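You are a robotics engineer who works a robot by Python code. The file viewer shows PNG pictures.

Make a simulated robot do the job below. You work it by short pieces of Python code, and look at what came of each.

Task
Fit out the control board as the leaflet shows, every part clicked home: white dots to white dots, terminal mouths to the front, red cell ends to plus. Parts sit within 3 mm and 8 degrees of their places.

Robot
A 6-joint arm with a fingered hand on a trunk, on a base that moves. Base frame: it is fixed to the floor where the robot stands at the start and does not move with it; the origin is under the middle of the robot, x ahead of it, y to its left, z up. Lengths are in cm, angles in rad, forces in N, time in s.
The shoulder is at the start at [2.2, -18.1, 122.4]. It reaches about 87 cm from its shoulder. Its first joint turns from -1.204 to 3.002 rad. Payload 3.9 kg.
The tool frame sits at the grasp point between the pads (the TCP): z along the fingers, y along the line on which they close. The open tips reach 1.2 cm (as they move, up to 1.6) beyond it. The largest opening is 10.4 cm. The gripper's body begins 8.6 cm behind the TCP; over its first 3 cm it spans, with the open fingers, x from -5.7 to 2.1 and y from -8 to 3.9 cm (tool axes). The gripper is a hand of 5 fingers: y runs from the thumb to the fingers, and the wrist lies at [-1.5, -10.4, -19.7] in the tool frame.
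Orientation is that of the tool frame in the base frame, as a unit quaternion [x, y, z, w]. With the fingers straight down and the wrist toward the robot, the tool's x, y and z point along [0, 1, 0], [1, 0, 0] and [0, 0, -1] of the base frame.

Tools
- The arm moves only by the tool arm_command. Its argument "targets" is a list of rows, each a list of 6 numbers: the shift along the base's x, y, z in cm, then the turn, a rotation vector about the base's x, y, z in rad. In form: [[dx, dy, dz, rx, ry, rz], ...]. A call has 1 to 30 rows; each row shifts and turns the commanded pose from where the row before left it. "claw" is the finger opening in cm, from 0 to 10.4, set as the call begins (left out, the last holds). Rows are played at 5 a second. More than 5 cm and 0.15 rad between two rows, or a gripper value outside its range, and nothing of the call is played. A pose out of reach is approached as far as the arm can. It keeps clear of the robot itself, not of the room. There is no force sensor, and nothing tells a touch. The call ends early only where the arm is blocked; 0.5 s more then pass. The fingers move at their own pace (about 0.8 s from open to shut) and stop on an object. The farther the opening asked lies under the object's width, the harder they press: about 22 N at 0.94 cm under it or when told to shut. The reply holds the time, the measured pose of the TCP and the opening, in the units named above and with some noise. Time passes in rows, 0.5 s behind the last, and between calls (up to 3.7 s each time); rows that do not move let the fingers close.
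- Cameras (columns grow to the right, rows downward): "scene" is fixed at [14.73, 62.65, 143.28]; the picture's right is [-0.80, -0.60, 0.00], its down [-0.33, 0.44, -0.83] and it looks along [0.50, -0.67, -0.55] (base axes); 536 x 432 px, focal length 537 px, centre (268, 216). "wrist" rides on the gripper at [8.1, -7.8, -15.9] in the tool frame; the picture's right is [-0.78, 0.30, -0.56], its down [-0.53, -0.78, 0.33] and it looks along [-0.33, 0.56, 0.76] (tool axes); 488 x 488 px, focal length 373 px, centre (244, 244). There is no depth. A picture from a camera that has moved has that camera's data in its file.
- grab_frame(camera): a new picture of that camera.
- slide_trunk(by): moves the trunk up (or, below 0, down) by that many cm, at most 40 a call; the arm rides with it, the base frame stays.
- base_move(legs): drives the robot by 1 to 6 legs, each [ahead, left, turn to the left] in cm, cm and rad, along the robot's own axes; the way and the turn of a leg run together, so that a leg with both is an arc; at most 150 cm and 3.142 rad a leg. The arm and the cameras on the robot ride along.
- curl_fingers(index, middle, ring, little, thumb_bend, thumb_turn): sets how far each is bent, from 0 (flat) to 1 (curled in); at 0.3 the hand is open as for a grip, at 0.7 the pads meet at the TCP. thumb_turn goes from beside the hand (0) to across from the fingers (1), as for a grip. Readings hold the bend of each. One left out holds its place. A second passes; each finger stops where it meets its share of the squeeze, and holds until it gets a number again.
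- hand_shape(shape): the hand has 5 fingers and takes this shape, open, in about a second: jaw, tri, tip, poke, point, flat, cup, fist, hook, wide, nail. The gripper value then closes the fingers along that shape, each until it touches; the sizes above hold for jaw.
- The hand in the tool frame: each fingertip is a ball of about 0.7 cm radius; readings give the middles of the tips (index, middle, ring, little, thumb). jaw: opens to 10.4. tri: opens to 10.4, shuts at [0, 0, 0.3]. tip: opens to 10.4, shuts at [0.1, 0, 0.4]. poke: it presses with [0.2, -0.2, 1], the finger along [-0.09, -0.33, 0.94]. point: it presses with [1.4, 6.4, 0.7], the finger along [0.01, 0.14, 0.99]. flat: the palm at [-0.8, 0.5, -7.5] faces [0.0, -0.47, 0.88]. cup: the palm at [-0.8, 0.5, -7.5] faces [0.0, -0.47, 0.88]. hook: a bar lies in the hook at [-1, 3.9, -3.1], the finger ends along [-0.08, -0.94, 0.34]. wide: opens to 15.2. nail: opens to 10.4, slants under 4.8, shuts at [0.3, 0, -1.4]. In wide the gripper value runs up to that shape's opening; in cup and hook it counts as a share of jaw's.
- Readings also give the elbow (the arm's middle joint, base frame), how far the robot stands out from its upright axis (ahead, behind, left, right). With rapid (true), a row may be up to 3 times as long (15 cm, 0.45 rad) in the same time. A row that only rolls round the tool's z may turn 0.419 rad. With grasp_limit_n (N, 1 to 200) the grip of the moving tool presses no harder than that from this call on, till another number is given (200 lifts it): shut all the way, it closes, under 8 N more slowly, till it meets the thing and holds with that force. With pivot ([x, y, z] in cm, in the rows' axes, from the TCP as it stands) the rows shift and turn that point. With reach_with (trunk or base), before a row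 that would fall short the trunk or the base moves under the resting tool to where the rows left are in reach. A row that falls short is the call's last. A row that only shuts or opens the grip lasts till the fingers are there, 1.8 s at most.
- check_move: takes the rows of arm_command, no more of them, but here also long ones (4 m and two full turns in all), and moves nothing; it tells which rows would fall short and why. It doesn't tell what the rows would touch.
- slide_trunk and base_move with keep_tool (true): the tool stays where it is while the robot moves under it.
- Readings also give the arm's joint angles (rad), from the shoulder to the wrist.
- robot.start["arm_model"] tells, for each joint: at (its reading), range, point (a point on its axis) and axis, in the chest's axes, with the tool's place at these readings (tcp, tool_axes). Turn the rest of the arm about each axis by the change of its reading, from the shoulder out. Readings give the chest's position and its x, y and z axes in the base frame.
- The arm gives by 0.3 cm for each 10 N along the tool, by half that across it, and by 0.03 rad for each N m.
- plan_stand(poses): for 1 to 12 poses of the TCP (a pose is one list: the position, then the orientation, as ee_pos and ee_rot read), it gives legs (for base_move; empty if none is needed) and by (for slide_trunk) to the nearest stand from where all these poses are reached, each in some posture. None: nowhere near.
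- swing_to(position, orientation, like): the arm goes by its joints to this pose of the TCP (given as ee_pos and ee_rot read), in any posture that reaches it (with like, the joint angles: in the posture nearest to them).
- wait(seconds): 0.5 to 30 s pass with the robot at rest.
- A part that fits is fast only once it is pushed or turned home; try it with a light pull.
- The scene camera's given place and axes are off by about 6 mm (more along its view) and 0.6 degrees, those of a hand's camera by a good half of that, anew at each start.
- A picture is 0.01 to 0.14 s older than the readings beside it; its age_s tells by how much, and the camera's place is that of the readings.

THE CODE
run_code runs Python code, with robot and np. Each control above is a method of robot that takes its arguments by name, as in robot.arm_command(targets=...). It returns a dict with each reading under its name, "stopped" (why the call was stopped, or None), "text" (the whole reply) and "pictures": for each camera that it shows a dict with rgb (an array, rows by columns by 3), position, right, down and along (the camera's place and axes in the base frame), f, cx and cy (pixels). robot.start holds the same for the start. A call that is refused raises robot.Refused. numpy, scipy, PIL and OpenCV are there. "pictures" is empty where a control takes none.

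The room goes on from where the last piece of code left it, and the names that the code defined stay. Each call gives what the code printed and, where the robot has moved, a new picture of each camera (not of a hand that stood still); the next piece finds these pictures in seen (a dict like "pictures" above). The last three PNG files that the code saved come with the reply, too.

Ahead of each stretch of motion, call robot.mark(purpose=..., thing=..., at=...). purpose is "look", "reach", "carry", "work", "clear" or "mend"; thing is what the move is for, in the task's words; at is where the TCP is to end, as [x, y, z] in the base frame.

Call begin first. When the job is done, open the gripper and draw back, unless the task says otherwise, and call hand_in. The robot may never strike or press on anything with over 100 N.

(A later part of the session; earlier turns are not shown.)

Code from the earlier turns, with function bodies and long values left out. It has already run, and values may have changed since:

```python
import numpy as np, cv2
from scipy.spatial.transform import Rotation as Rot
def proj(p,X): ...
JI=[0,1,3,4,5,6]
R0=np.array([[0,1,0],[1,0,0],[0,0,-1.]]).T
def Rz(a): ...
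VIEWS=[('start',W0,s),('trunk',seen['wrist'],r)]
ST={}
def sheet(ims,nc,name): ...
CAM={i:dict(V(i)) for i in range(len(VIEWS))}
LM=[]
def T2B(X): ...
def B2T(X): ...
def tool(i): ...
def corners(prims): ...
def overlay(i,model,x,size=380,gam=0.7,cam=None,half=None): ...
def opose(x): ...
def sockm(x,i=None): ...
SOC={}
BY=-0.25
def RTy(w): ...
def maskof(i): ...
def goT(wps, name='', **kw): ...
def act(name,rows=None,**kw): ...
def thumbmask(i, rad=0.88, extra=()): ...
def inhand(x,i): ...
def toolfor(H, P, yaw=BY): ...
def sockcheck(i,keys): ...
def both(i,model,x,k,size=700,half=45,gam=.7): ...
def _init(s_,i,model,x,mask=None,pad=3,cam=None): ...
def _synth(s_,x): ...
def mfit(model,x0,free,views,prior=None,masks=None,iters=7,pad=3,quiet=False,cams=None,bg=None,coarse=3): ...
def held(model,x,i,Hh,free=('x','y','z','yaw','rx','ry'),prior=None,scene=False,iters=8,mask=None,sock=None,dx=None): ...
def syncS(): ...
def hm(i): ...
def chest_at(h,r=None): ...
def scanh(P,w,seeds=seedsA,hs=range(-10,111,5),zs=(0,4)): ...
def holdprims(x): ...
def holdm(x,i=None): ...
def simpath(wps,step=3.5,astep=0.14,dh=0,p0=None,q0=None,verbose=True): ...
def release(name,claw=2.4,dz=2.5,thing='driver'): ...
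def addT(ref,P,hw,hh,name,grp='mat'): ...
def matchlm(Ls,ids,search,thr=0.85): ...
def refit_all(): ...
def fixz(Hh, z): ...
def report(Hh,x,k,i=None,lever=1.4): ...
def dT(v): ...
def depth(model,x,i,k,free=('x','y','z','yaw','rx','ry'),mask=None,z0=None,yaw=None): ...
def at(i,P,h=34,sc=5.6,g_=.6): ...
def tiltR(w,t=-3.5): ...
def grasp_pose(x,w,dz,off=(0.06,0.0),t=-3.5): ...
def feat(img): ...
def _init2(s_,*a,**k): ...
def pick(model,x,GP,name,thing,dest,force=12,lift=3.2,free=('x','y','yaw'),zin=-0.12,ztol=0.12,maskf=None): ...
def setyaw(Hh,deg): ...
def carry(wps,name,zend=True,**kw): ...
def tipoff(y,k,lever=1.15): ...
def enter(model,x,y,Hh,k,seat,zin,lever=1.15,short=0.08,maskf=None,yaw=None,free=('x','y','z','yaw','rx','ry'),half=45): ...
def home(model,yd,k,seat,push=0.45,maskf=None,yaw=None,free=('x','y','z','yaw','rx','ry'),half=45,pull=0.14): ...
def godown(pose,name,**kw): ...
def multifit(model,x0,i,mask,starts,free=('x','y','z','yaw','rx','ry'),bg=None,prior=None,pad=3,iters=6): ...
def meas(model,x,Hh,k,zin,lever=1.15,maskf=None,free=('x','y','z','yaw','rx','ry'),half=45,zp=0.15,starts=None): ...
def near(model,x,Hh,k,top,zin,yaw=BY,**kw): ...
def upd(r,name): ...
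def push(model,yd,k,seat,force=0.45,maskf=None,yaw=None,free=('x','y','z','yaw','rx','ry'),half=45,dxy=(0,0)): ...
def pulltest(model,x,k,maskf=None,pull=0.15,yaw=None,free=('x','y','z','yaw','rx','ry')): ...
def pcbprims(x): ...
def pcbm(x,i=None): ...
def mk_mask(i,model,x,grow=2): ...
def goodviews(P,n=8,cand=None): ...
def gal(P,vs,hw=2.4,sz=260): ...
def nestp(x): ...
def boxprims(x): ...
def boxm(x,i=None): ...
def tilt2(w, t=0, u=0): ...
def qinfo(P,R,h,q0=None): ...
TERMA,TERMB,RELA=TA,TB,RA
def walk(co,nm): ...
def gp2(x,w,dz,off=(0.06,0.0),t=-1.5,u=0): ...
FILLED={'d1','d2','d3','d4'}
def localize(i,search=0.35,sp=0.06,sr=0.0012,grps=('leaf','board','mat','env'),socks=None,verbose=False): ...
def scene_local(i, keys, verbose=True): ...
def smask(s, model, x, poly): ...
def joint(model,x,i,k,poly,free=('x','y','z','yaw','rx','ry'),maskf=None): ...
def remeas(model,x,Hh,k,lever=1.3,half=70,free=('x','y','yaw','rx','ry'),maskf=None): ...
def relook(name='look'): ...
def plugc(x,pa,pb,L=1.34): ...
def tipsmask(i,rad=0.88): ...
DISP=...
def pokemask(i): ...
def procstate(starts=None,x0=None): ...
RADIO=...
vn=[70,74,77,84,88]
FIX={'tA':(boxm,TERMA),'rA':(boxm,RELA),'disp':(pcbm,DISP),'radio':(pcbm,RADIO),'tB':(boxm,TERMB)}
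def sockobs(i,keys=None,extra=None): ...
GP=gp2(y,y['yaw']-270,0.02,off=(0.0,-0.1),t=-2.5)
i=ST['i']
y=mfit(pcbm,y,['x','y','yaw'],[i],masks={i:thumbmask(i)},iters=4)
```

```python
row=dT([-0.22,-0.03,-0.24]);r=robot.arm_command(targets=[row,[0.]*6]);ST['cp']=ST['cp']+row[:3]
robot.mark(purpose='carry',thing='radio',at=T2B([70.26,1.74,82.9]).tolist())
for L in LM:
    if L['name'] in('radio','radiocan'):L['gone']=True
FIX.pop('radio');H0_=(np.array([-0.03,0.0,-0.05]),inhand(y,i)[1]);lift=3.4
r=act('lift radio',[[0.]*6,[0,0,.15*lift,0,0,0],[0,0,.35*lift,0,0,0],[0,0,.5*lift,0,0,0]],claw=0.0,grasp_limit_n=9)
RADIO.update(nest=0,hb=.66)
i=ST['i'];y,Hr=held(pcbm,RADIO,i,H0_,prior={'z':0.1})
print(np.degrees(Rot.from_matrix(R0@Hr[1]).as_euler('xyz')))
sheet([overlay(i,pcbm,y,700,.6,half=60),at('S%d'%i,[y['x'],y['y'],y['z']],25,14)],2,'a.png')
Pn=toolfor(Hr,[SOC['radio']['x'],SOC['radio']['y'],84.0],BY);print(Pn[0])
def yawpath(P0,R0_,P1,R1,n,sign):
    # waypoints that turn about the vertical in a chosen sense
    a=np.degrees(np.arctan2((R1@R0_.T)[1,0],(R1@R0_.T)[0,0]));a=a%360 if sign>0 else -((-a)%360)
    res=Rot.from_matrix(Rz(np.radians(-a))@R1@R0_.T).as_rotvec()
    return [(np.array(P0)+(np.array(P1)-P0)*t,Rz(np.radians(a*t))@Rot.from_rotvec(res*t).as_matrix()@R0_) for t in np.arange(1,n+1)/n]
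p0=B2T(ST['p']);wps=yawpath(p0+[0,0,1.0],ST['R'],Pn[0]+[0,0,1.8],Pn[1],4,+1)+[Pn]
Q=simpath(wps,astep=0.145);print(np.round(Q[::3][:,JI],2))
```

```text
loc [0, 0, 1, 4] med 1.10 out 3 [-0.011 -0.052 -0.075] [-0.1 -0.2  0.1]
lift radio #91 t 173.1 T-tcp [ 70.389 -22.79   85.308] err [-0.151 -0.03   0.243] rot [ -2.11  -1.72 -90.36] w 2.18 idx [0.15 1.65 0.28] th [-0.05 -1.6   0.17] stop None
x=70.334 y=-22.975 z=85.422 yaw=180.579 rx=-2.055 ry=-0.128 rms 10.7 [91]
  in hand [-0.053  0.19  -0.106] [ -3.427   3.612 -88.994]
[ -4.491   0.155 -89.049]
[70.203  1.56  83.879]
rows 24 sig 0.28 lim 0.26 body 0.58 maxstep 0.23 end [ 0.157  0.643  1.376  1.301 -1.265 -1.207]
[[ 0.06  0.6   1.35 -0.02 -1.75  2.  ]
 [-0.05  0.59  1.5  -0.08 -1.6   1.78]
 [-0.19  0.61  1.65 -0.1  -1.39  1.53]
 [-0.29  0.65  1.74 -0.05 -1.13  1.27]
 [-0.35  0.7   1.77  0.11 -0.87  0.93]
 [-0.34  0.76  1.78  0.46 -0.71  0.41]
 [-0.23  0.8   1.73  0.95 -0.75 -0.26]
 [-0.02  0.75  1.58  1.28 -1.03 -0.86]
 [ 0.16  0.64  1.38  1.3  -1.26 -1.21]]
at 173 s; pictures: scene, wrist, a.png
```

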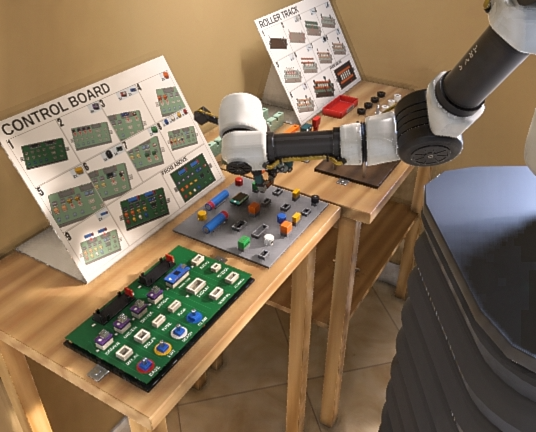

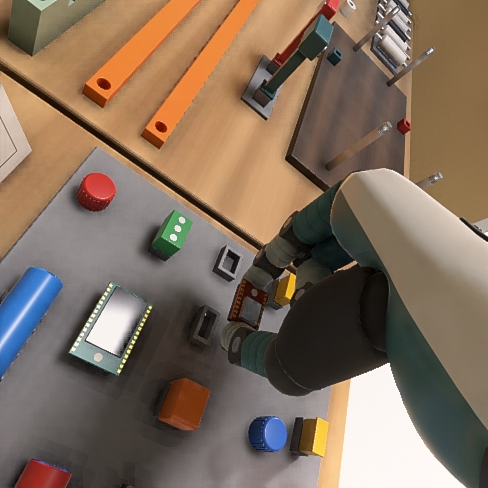

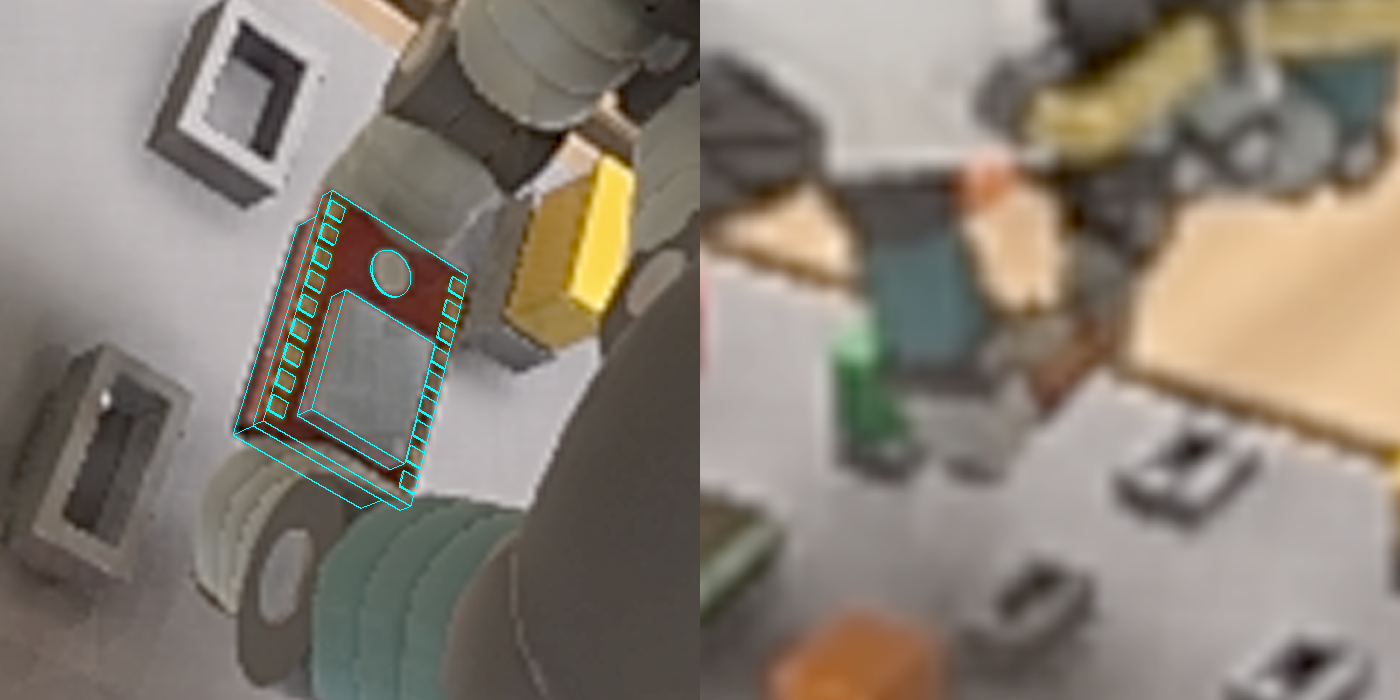

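```python
k='radio';S_=SOC[k]
r=goT(wps,'near radio',astep=0.145,extra=1);ST['ez']=ST['p'][2]-ST['cp'][2]
i=ST['i'];scene_local(i,['disp','t1','f2','f1'])
y,Hr=meas(pcbm,RADIO,Hr,k,None,half=55,zp=0.1,lever=1.3)
```

```text
loc [0, 26, 0, 0] med 0.09 out 0 [-0.097 -0.087 -0.011] [-2.2 -0.8  1.2]
near radio #92 t 178.4 T-tcp [70.139  1.519 83.872] err [-0.214 -0.071  0.235] rot [ 3.61 -4.48 89.14] w 2.17 idx [0.15 1.65 0.28] th [ 0.09 -1.58  0.19] stop None
  scene shift [[-0.08, -0.22], [0.03, -0.26], [0.1, -0.18], [0.05, -0.01]]
    x=70.152 y=1.667 z=84.037 yaw=-1.567 rx=-0.566 ry=-2.691 cost 1.230
    x=70.161 y=1.679 z=84.017 yaw=-1.766 rx=-0.479 ry=-2.466 cost 1.244
    x=70.135 y=1.648 z=84.059 yaw=-1.767 rx=-0.253 ry=-2.779 cost 1.244
  in hand [-0.012  0.162 -0.152] [ -6.253   2.788 -90.564]
  part at 70.152 1.667 84.037  tip off -0.048 -0.088  rx -0.6 ry -2.7 yaw -1.6
at 178 s; pictures: scene, wrist, a.png
```

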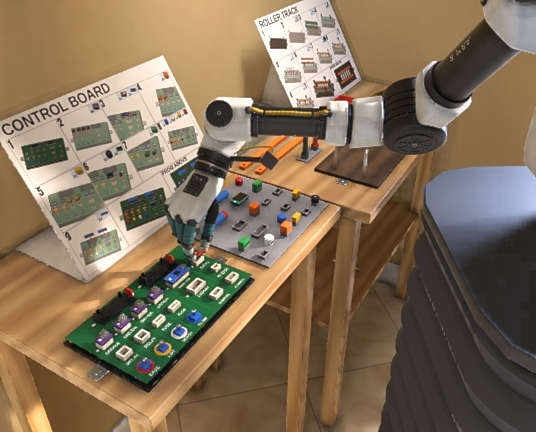

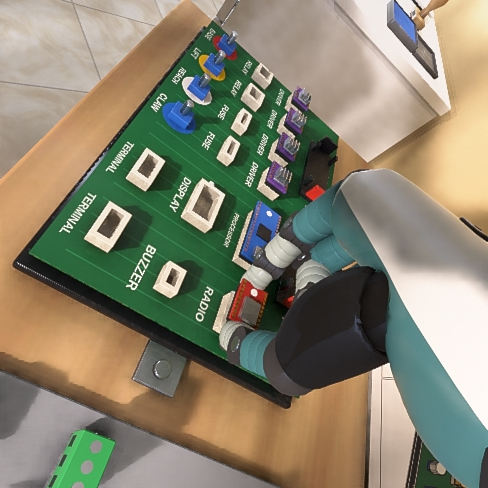

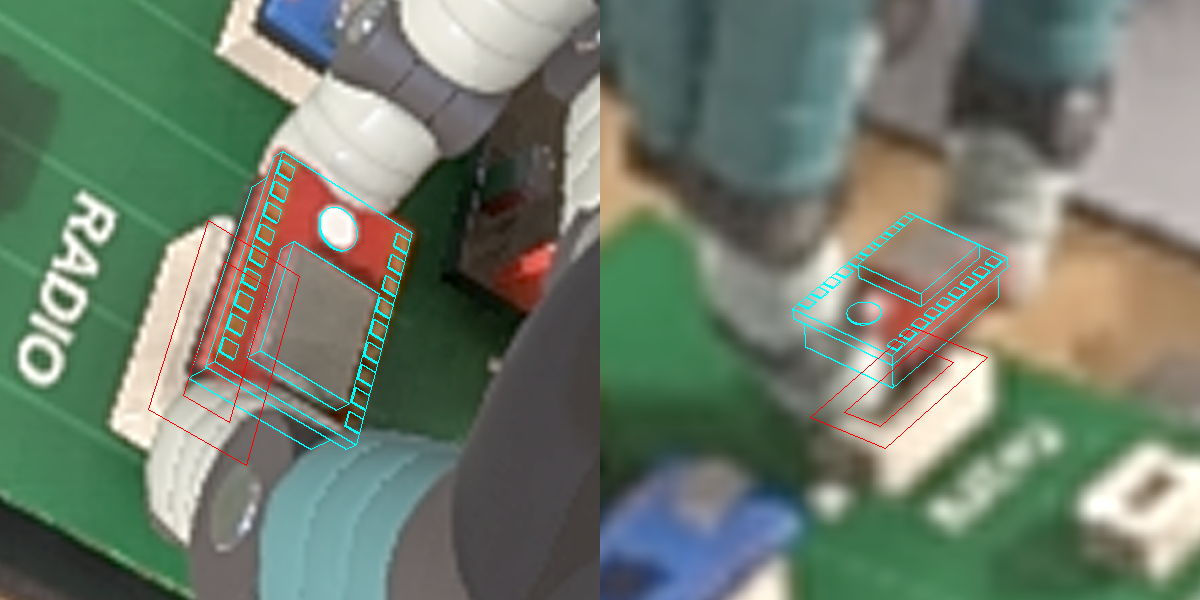

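```python
PVr=[[-1.3,0.9,-.2],[-.6,0.9,0],[-.3,0.4,0],[.7,0.3,0.2],[.9,-1.1,.2],[.5,-1.35,.2],[-.9,-1.35,0],[-1.5,-1.3,-.4]]
y2=joint(pcbm,y,i,k,PVr);print(inhand(y2,i)[0],tipoff(y2,k,1.3))
sheet([both(i,pcbm,y2,k,800,45),both('S%d'%i,pcbm,y2,k,800,12),both('S%d'%i,pcbm,y,k,800,12),at('S%d'%i,[y['x'],y['y'],y['z']-.2],12,800/24,.7)],2,'a.png')
```

```text
two rays [70.119  1.629 84.094] [array([-0.1, -0.1]), array([-0.6, -0.1])]
x=70.116 y=1.624 yaw=-1.704 rx=-0.198 ry=-2.525 rms 11.9 [92]
[ 0.022  0.125 -0.213] [-0.086 -0.122]
at 178 s; pictures: a.png
```

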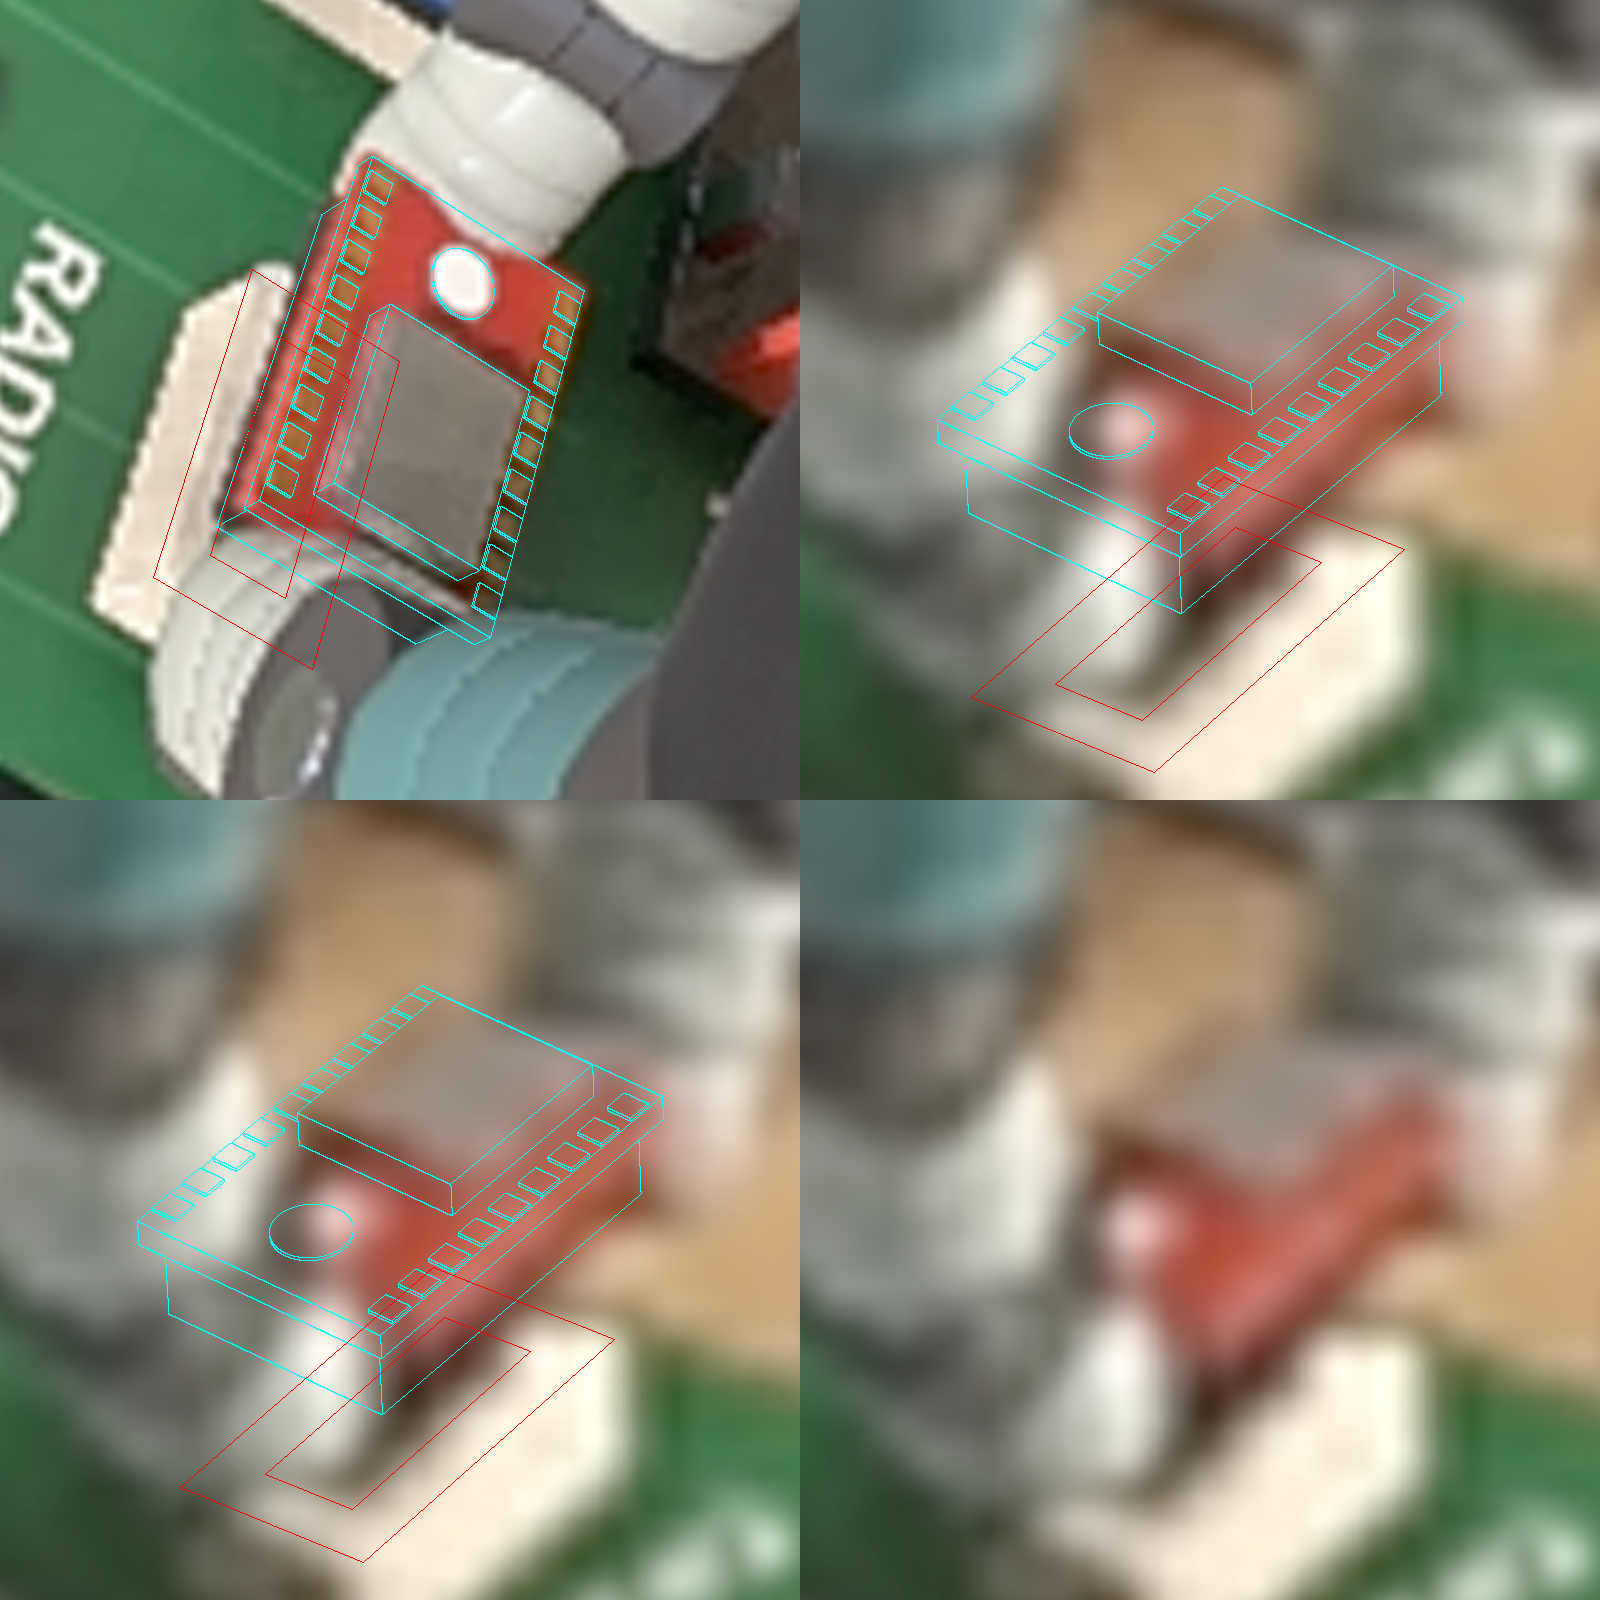

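```python
Hr=inhand(y2,i)
Pn=toolfor(Hr,[S_['x'],S_['y'],83.82],BY)
r=goT([Pn],'align radio',step=0.3,astep=0.03,extra=1);ST['ez']=ST['p'][2]-ST['cp'][2]
y=remeas(pcbm,RADIO,Hr,k,half=50)
```

```text
loc [0, 26, 0, 0] med 0.09 out 0 [-0.046 -0.241  0.037] [-0.  -0.8 -1. ]
align radio #93 t 179.3 T-tcp [70.286  1.573 83.681] err [-0.204 -0.134  0.32 ] rot [ 5.79 -2.32 90.25] w 2.17 idx [0.15 1.65 0.28] th [ 0.09 -1.58  0.19] stop None
x=70.269 y=1.679 yaw=-0.555 rx=-0.280 ry=0.271 rms 11.8 [93]
  predicted 70.271 1.678 83.904 tip off [ 0.003 -0.068] in hand [ 0.024  0.125 -0.212]
at 179 s; pictures: scene, wrist, a.png
```

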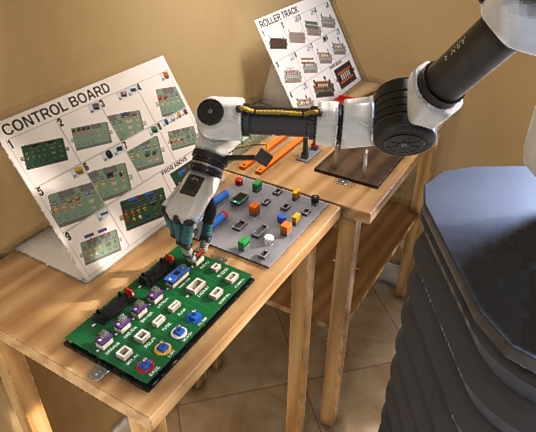

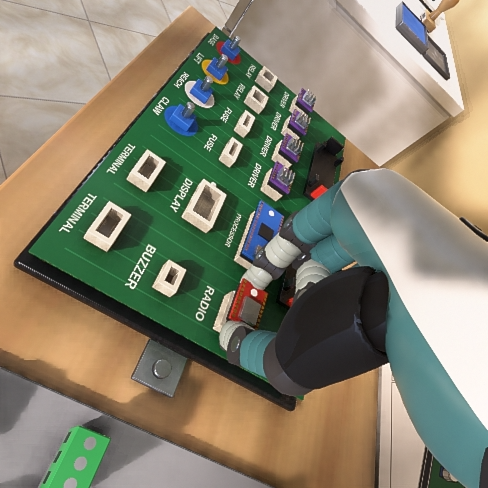

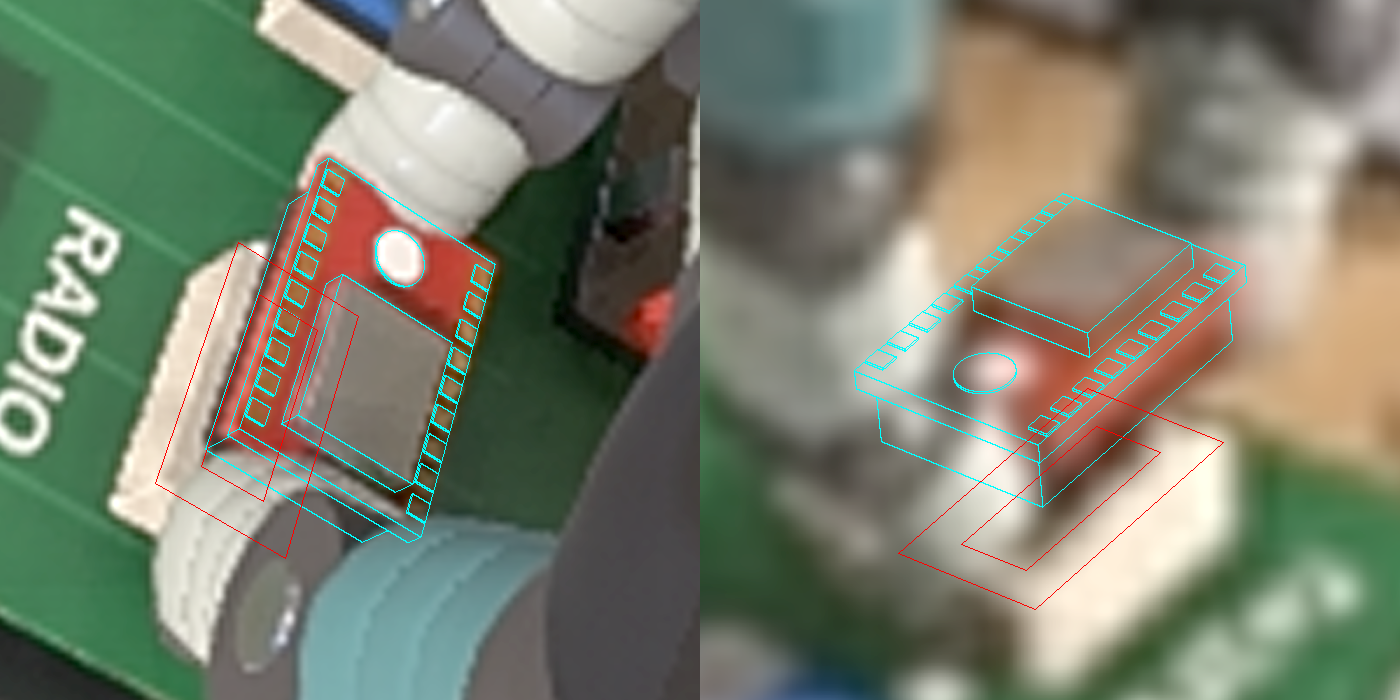

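```python
robot.mark(purpose='work',thing='radio',at=(ST['p']+[0,0,-0.88]).tolist())
r=act('enter radio',[dT([0,0.075,-0.06]),dT([0,0,-0.17]),dT([0,0,-0.2]),[0.]*6]);print('force %.0f'%((ST['p'][2]-ST['cp'][2]-ST['ez'])/0.03))
y=remeas(pcbm,RADIO,Hr,k,half=50)
```

```text
loc [0, 26, 0, 0] med 0.10 out 0 [-0.014 -0.225 -0.011] [-0.2  0.  -1. ]
enter radio #94 t 180.3 T-tcp [70.291  1.694 83.375] err [-0.199 -0.088  0.444] rot [ 5.73 -2.45 90.24] w 2.21 idx [0.15 1.65 0.28] th [ 0.09 -1.58  0.19] stop None
force 4
x=70.272 y=1.843 yaw=-0.197 rx=0.449 ry=-0.757 rms 11.6 [94]
  predicted 70.276 1.799 83.599 tip off [0.029 0.113] in hand [ 0.026  0.168 -0.208]
at 180 s; pictures: scene, wrist, a.png
```

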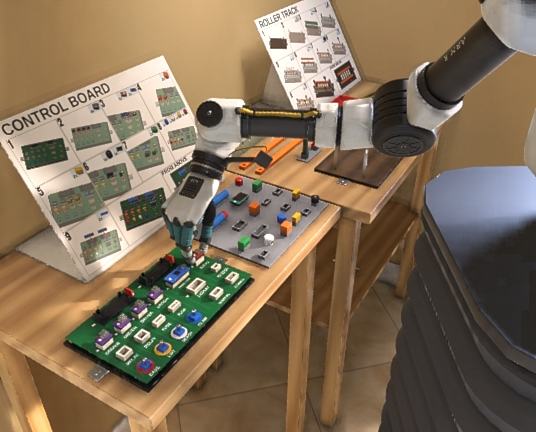

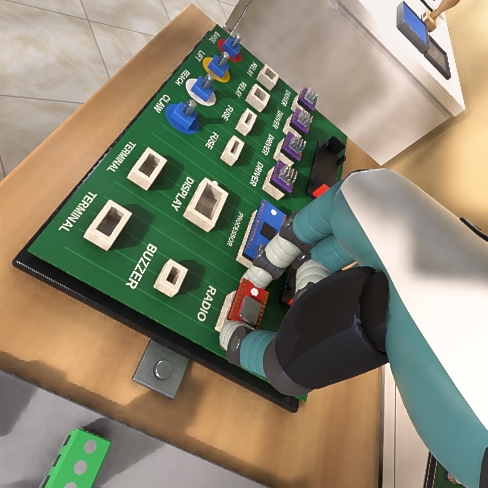

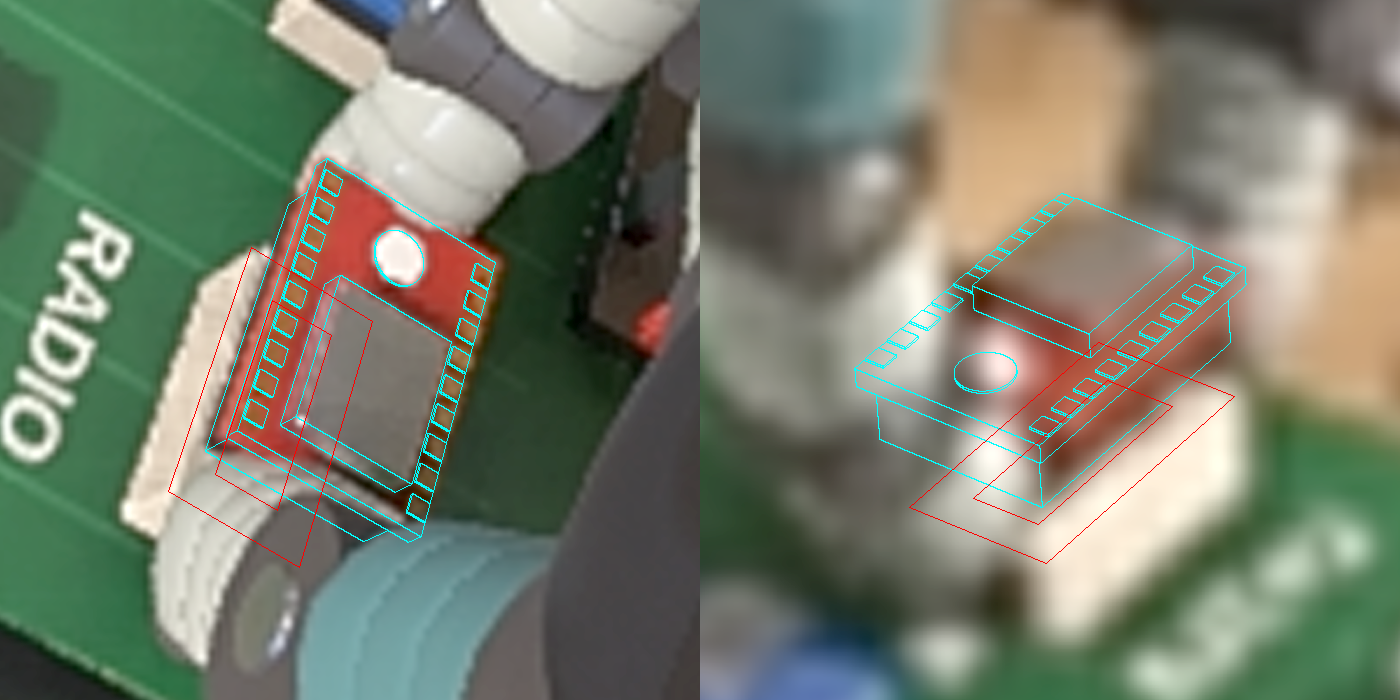

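```python
r=act('slide radio',[dT([0,-0.07,0.03]),dT([0,-0.05,-0.03]),dT([0,0,-0.05]),[0.]*6]);print('force %.0f'%((ST['p'][2]-ST['cp'][2]-ST['ez'])/0.03))
y=remeas(pcbm,RADIO,Hr,k,half=50);scene_local(ST['i'],['disp','t1','f2','f1']);y2=joint(pcbm,y,ST['i'],k,PVr);print(tipoff(y2,k,1.3))
```

```text
loc [0, 26, 0, 0] med 0.09 out 0 [-0.01  -0.124  0.044] [-0.4 -0.7  0.6]
slide radio #95 t 181.2 T-tcp [70.376  1.602 83.288] err [-0.114 -0.06   0.407] rot [ 5.84 -2.41 90.2 ] w 2.22 idx [0.15 1.65 0.28] th [ 0.09 -1.58  0.19] stop None
force 3
x=70.357 y=1.814 yaw=-0.875 rx=2.374 ry=0.868 rms 11.8 [95]
  predicted 70.361 1.707 83.512 tip off [0.078 0.128] in hand [ 0.026  0.232 -0.203]
  scene shift [[-0.05, -0.25], [0.05, -0.25], [0.1, -0.18], [0.06, -0.01]]
  two rays [70.352  1.807 83.522] [array([-0.2, -0.1]), array([-0.7, -0.1])]
x=70.351 y=1.807 yaw=-1.130 rx=1.905 ry=0.485 rms 11.7 [95]
[0.081 0.11 ]
at 181 s; pictures: scene, wrist, a.png
```

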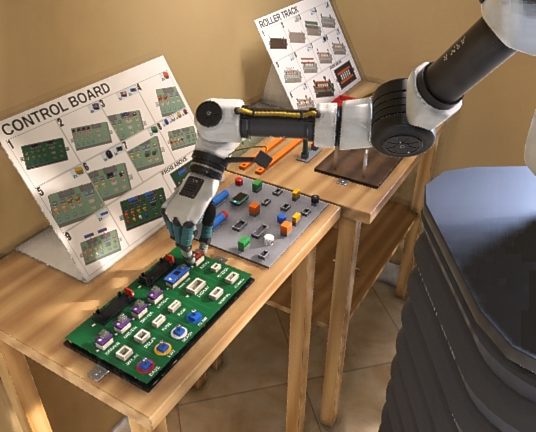

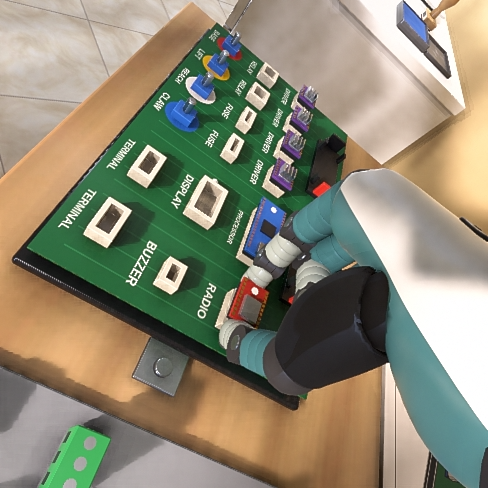

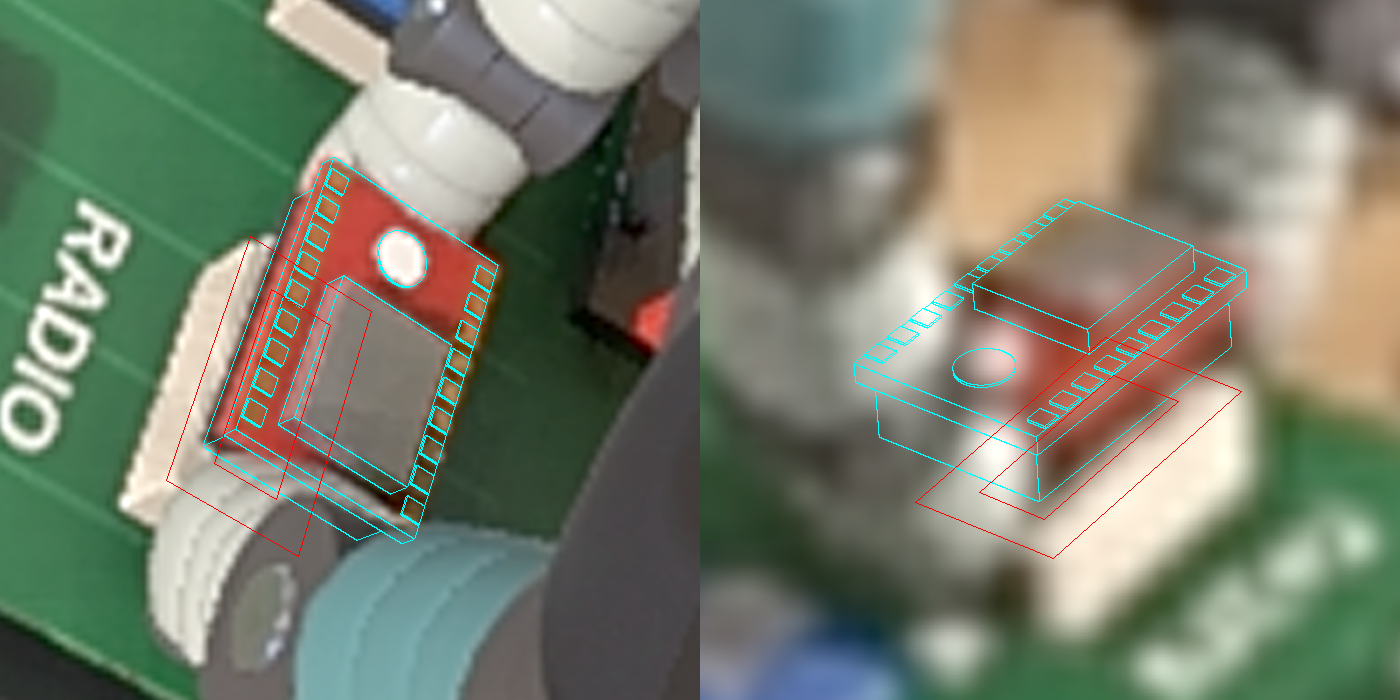

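```python
r=act('reseat radio',[dT([-0.03,0,0.25]),dT([-0.03,0,0.0]),dT([0,0,-0.17]),dT([0,0,-0.17]),[0.]*6]);print('force %.0f'%((ST['p'][2]-ST['cp'][2]-ST['ez'])/0.03))
y=remeas(pcbm,RADIO,Hr,k,half=50);scene_local(ST['i'],['disp','t1','f2','f1']);y2=joint(pcbm,y,ST['i'],k,PVr);print(tipoff(y2,k,1.3))
sheet([at('S%d'%j,[70.26,1.74,83.2],12,500/24,.7) for j in(93,94,95,96)],4,'b.png')
```

```text
loc [0, 24, 0, 0] med 0.08 out 0 [-0.046 -0.223 -0.052] [-0.6 -0.7 -1.6]
reseat radio #96 t 182.3 T-tcp [70.3    1.552 83.265] err [-0.13  -0.11   0.474] rot [ 5.76 -2.46 90.24] w 1.99 idx [-0.01  1.57  0.26] th [ 0.05 -1.52  0.38] stop None
force 5
x=70.354 y=1.789 yaw=-1.045 rx=2.790 ry=1.195 rms 11.6 [96]
  predicted 70.285 1.657 83.489 tip off [0.069 0.112] in hand [-0.048  0.256 -0.203]
  scene shift [[0.06, -0.31], [0.05, -0.25], [0.08, -0.16], [0.06, -0.04]]
  two rays [70.317  1.741 83.561] [array([-0.1, -0.1]), array([-0.6, -0.1])]
x=70.318 y=1.734 yaw=-1.029 rx=2.779 ry=1.115 rms 11.6 [96]
[0.034 0.058]
at 182 s; pictures: scene, wrist, a.png, b.png
```

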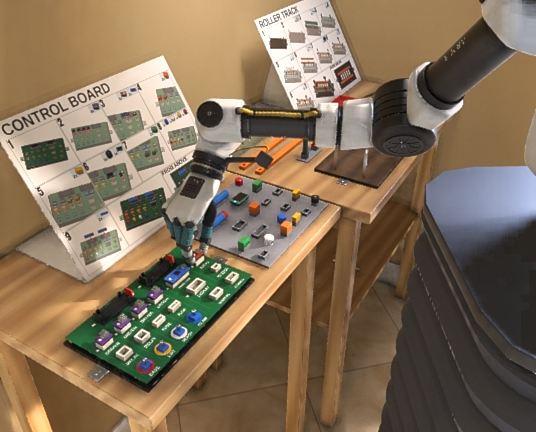

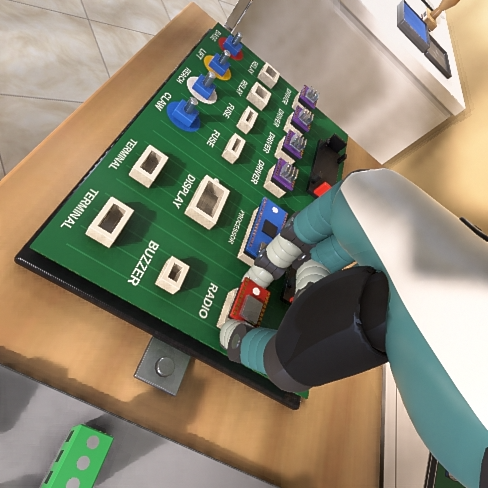

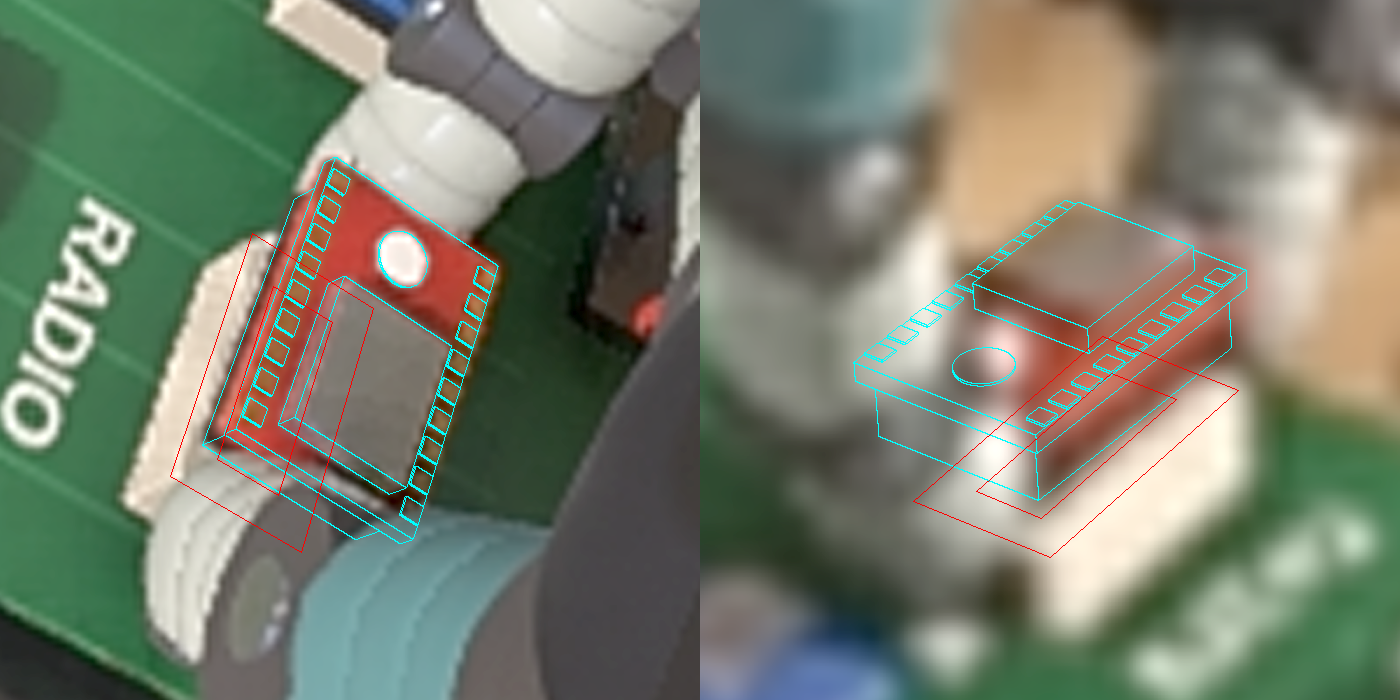

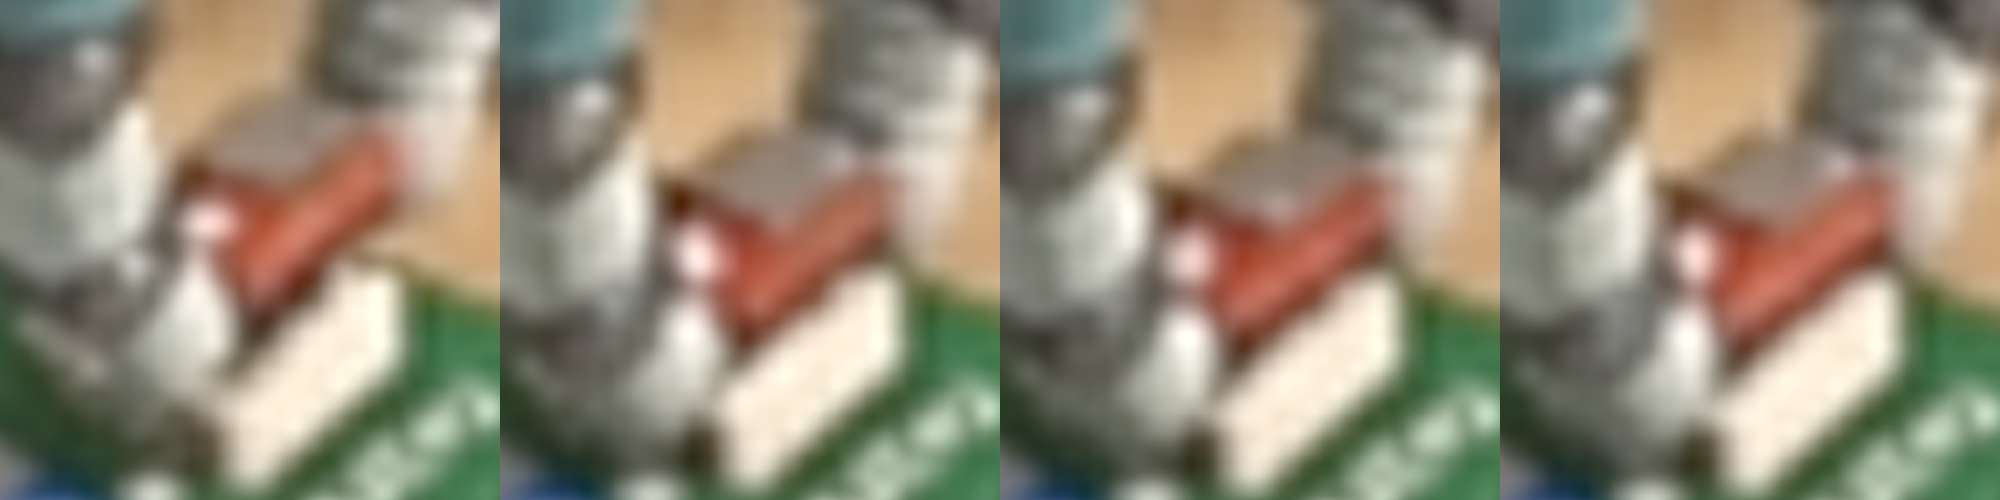

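```python
rows=[dT([-0.03,0.12,0.12]),[0.]*6,dT([0,0,0.8]),dT([0,0,1.3])]
r=robot.arm_command(targets=rows,claw=3.1);ST['cp']=ST['cp']+np.sum(rows,0)[:3]
r=upd(robot.hand_shape(shape='poke'),'poke');i=ST['i'];scene_local(i,['disp','t1','f2','f1']);ST['ez']=ST['p'][2]-ST['cp'][2]
x0=dict(RADIO,x=S_['x'],y=S_['y'],z=83.48,yaw=BY,rx=0,ry=0)
y=multifit(pcbm,x0,i,pokemask(i),[{},dict(rx=10,y=-.22),dict(rx=-10,y=.22),dict(ry=10,x=.22),dict(ry=-10,x=-.22),dict(z=-.45)],bg=[(sockm,S_)],prior={'z':0.05,'yaw':2})
sheet([both(i,pcbm,y,k,800,50),both('S%d'%i,pcbm,y,k,800,14)],2,'a.png')
```

```text
loc [0, 26, 0, 0] med 0.10 out 0 [-0.005 -0.169  0.013] [-1.1 -1.4  0.8]
poke #97 t 185.4 T-tcp [70.217  1.72  85.244] err [-0.183 -0.062  0.233] rot [ 5.78 -2.34 90.22] w 0.0 idx [0.22 0.31 0.44] th [ 1.03 -0.1  -3.82] stop None
  scene shift [[-0.02, -0.26], [0.05, -0.26], [0.15, -0.22], [0.09, 0.0]]
    x=70.311 y=1.448 z=83.510 yaw=-3.540 rx=12.357 ry=4.392 cost 0.886
    x=70.271 y=1.375 z=83.612 yaw=-4.128 rx=10.486 ry=4.981 cost 0.888
    x=70.365 y=1.490 z=83.516 yaw=-3.488 rx=9.805 ry=13.729 cost 0.950
    x=70.300 y=1.421 z=83.508 yaw=-7.458 rx=2.032 ry=3.239 cost 0.977
at 185 s; pictures: scene, wrist, a.png
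```

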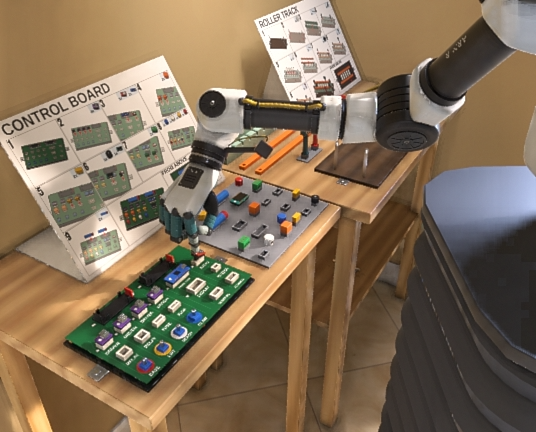

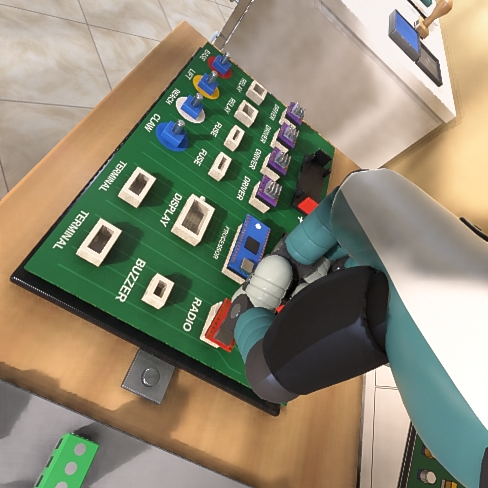

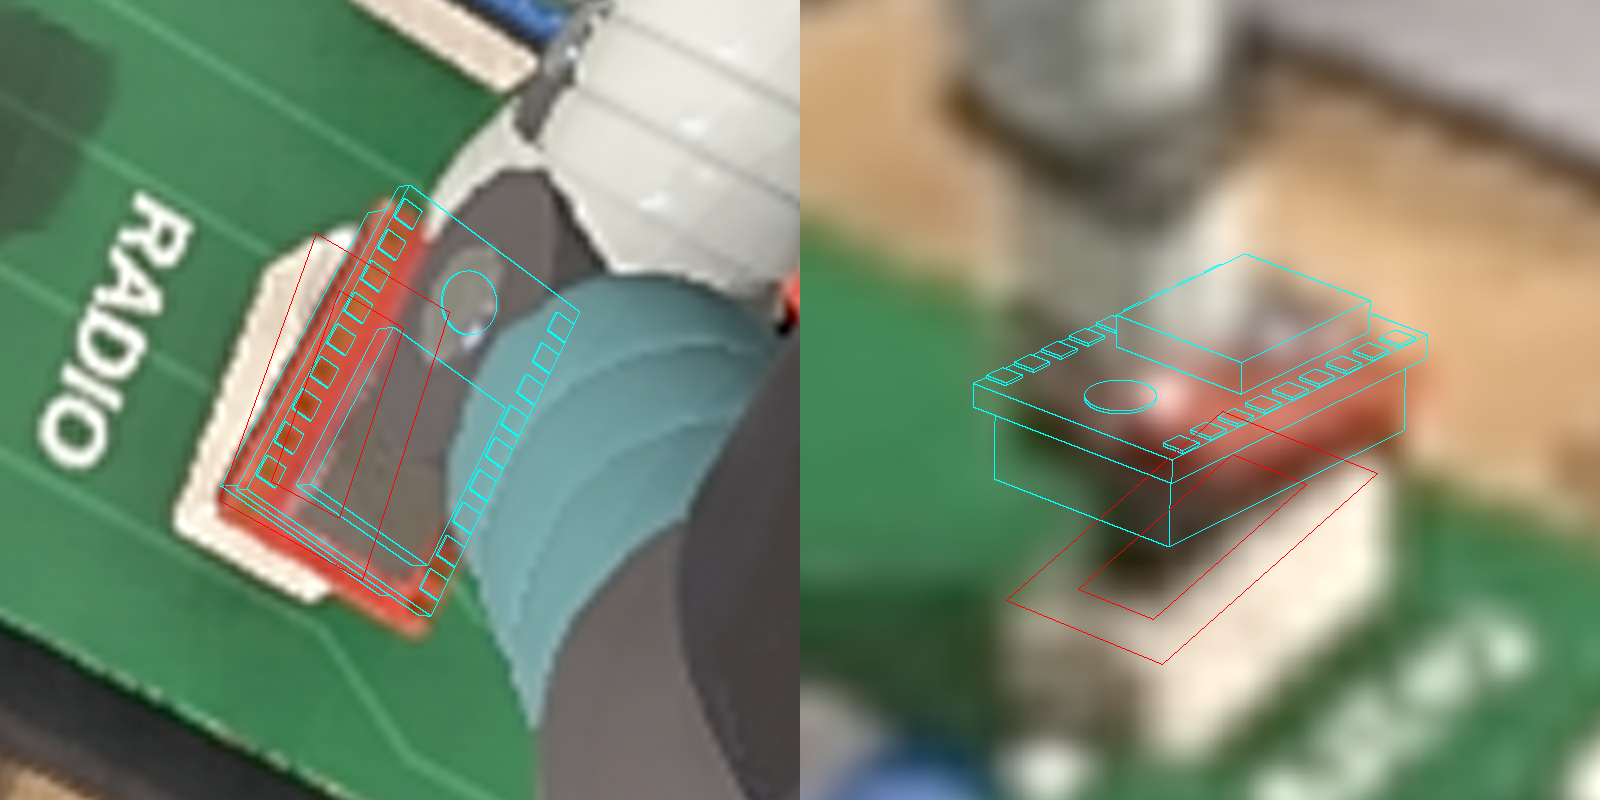

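```python
m=np.zeros((488,488),np.uint8);uvc=proj(CAM[i],corners(pcbm(y)[2])@opose(y)[1].T+opose(y)[0]);mc=(uvc.min(0)+uvc.max(0))/2
poly=np.array([[425,205],[415,260],[380,330],[375,400],[400,450],[445,470],[455,540],[500,650],[540,760],[800,760],[800,0],[520,60]])/8+mc-50
cv2.fillPoly(m,[np.round(poly).astype(np.int32)],1);m|=maskof(i)*0
y=multifit(pcbm,x0,i,m,[dict(rx=18,y=-.42),dict(rx=24,y=-.55),dict(rx=21,y=-.5,ry=5,x=.1),dict(rx=21,y=-.5,ry=-5,x=-.1),dict(rx=14,y=-.35)],bg=[(sockm,S_)],prior={'z':0.05,'yaw':2})
print(np.round(plugc(y,.25,.75,1.38),2).tolist(),np.round(plugc(y,.7,1.1,.66),2).tolist())
sheet([both(i,pcbm,y,k,800,50),both('S%d'%i,pcbm,y,k,800,14)],2,'a.png')
```

```text
x=70.272 y=1.236 z=83.522 yaw=-1.935 rx=17.543 ry=2.761 cost 0.969
    x=70.256 y=1.222 z=83.559 yaw=-1.463 rx=18.739 ry=2.481 cost 0.971
    x=70.275 y=1.240 z=83.517 yaw=-1.728 rx=17.622 ry=3.182 cost 0.971
    x=70.245 y=1.212 z=83.582 yaw=-2.017 rx=16.982 ry=2.779 cost 0.973
[[-0.32, -0.79, -0.32], [-0.25, 0.64, 0.13], [0.18, -0.81, -0.35], [0.25, 0.62, 0.1]] [[-0.76, -1.33, 0.28], [-0.66, 0.77, 0.94], [0.64, -1.38, 0.21], [0.74, 0.72, 0.87]]
at 185 s; pictures: a.png
```

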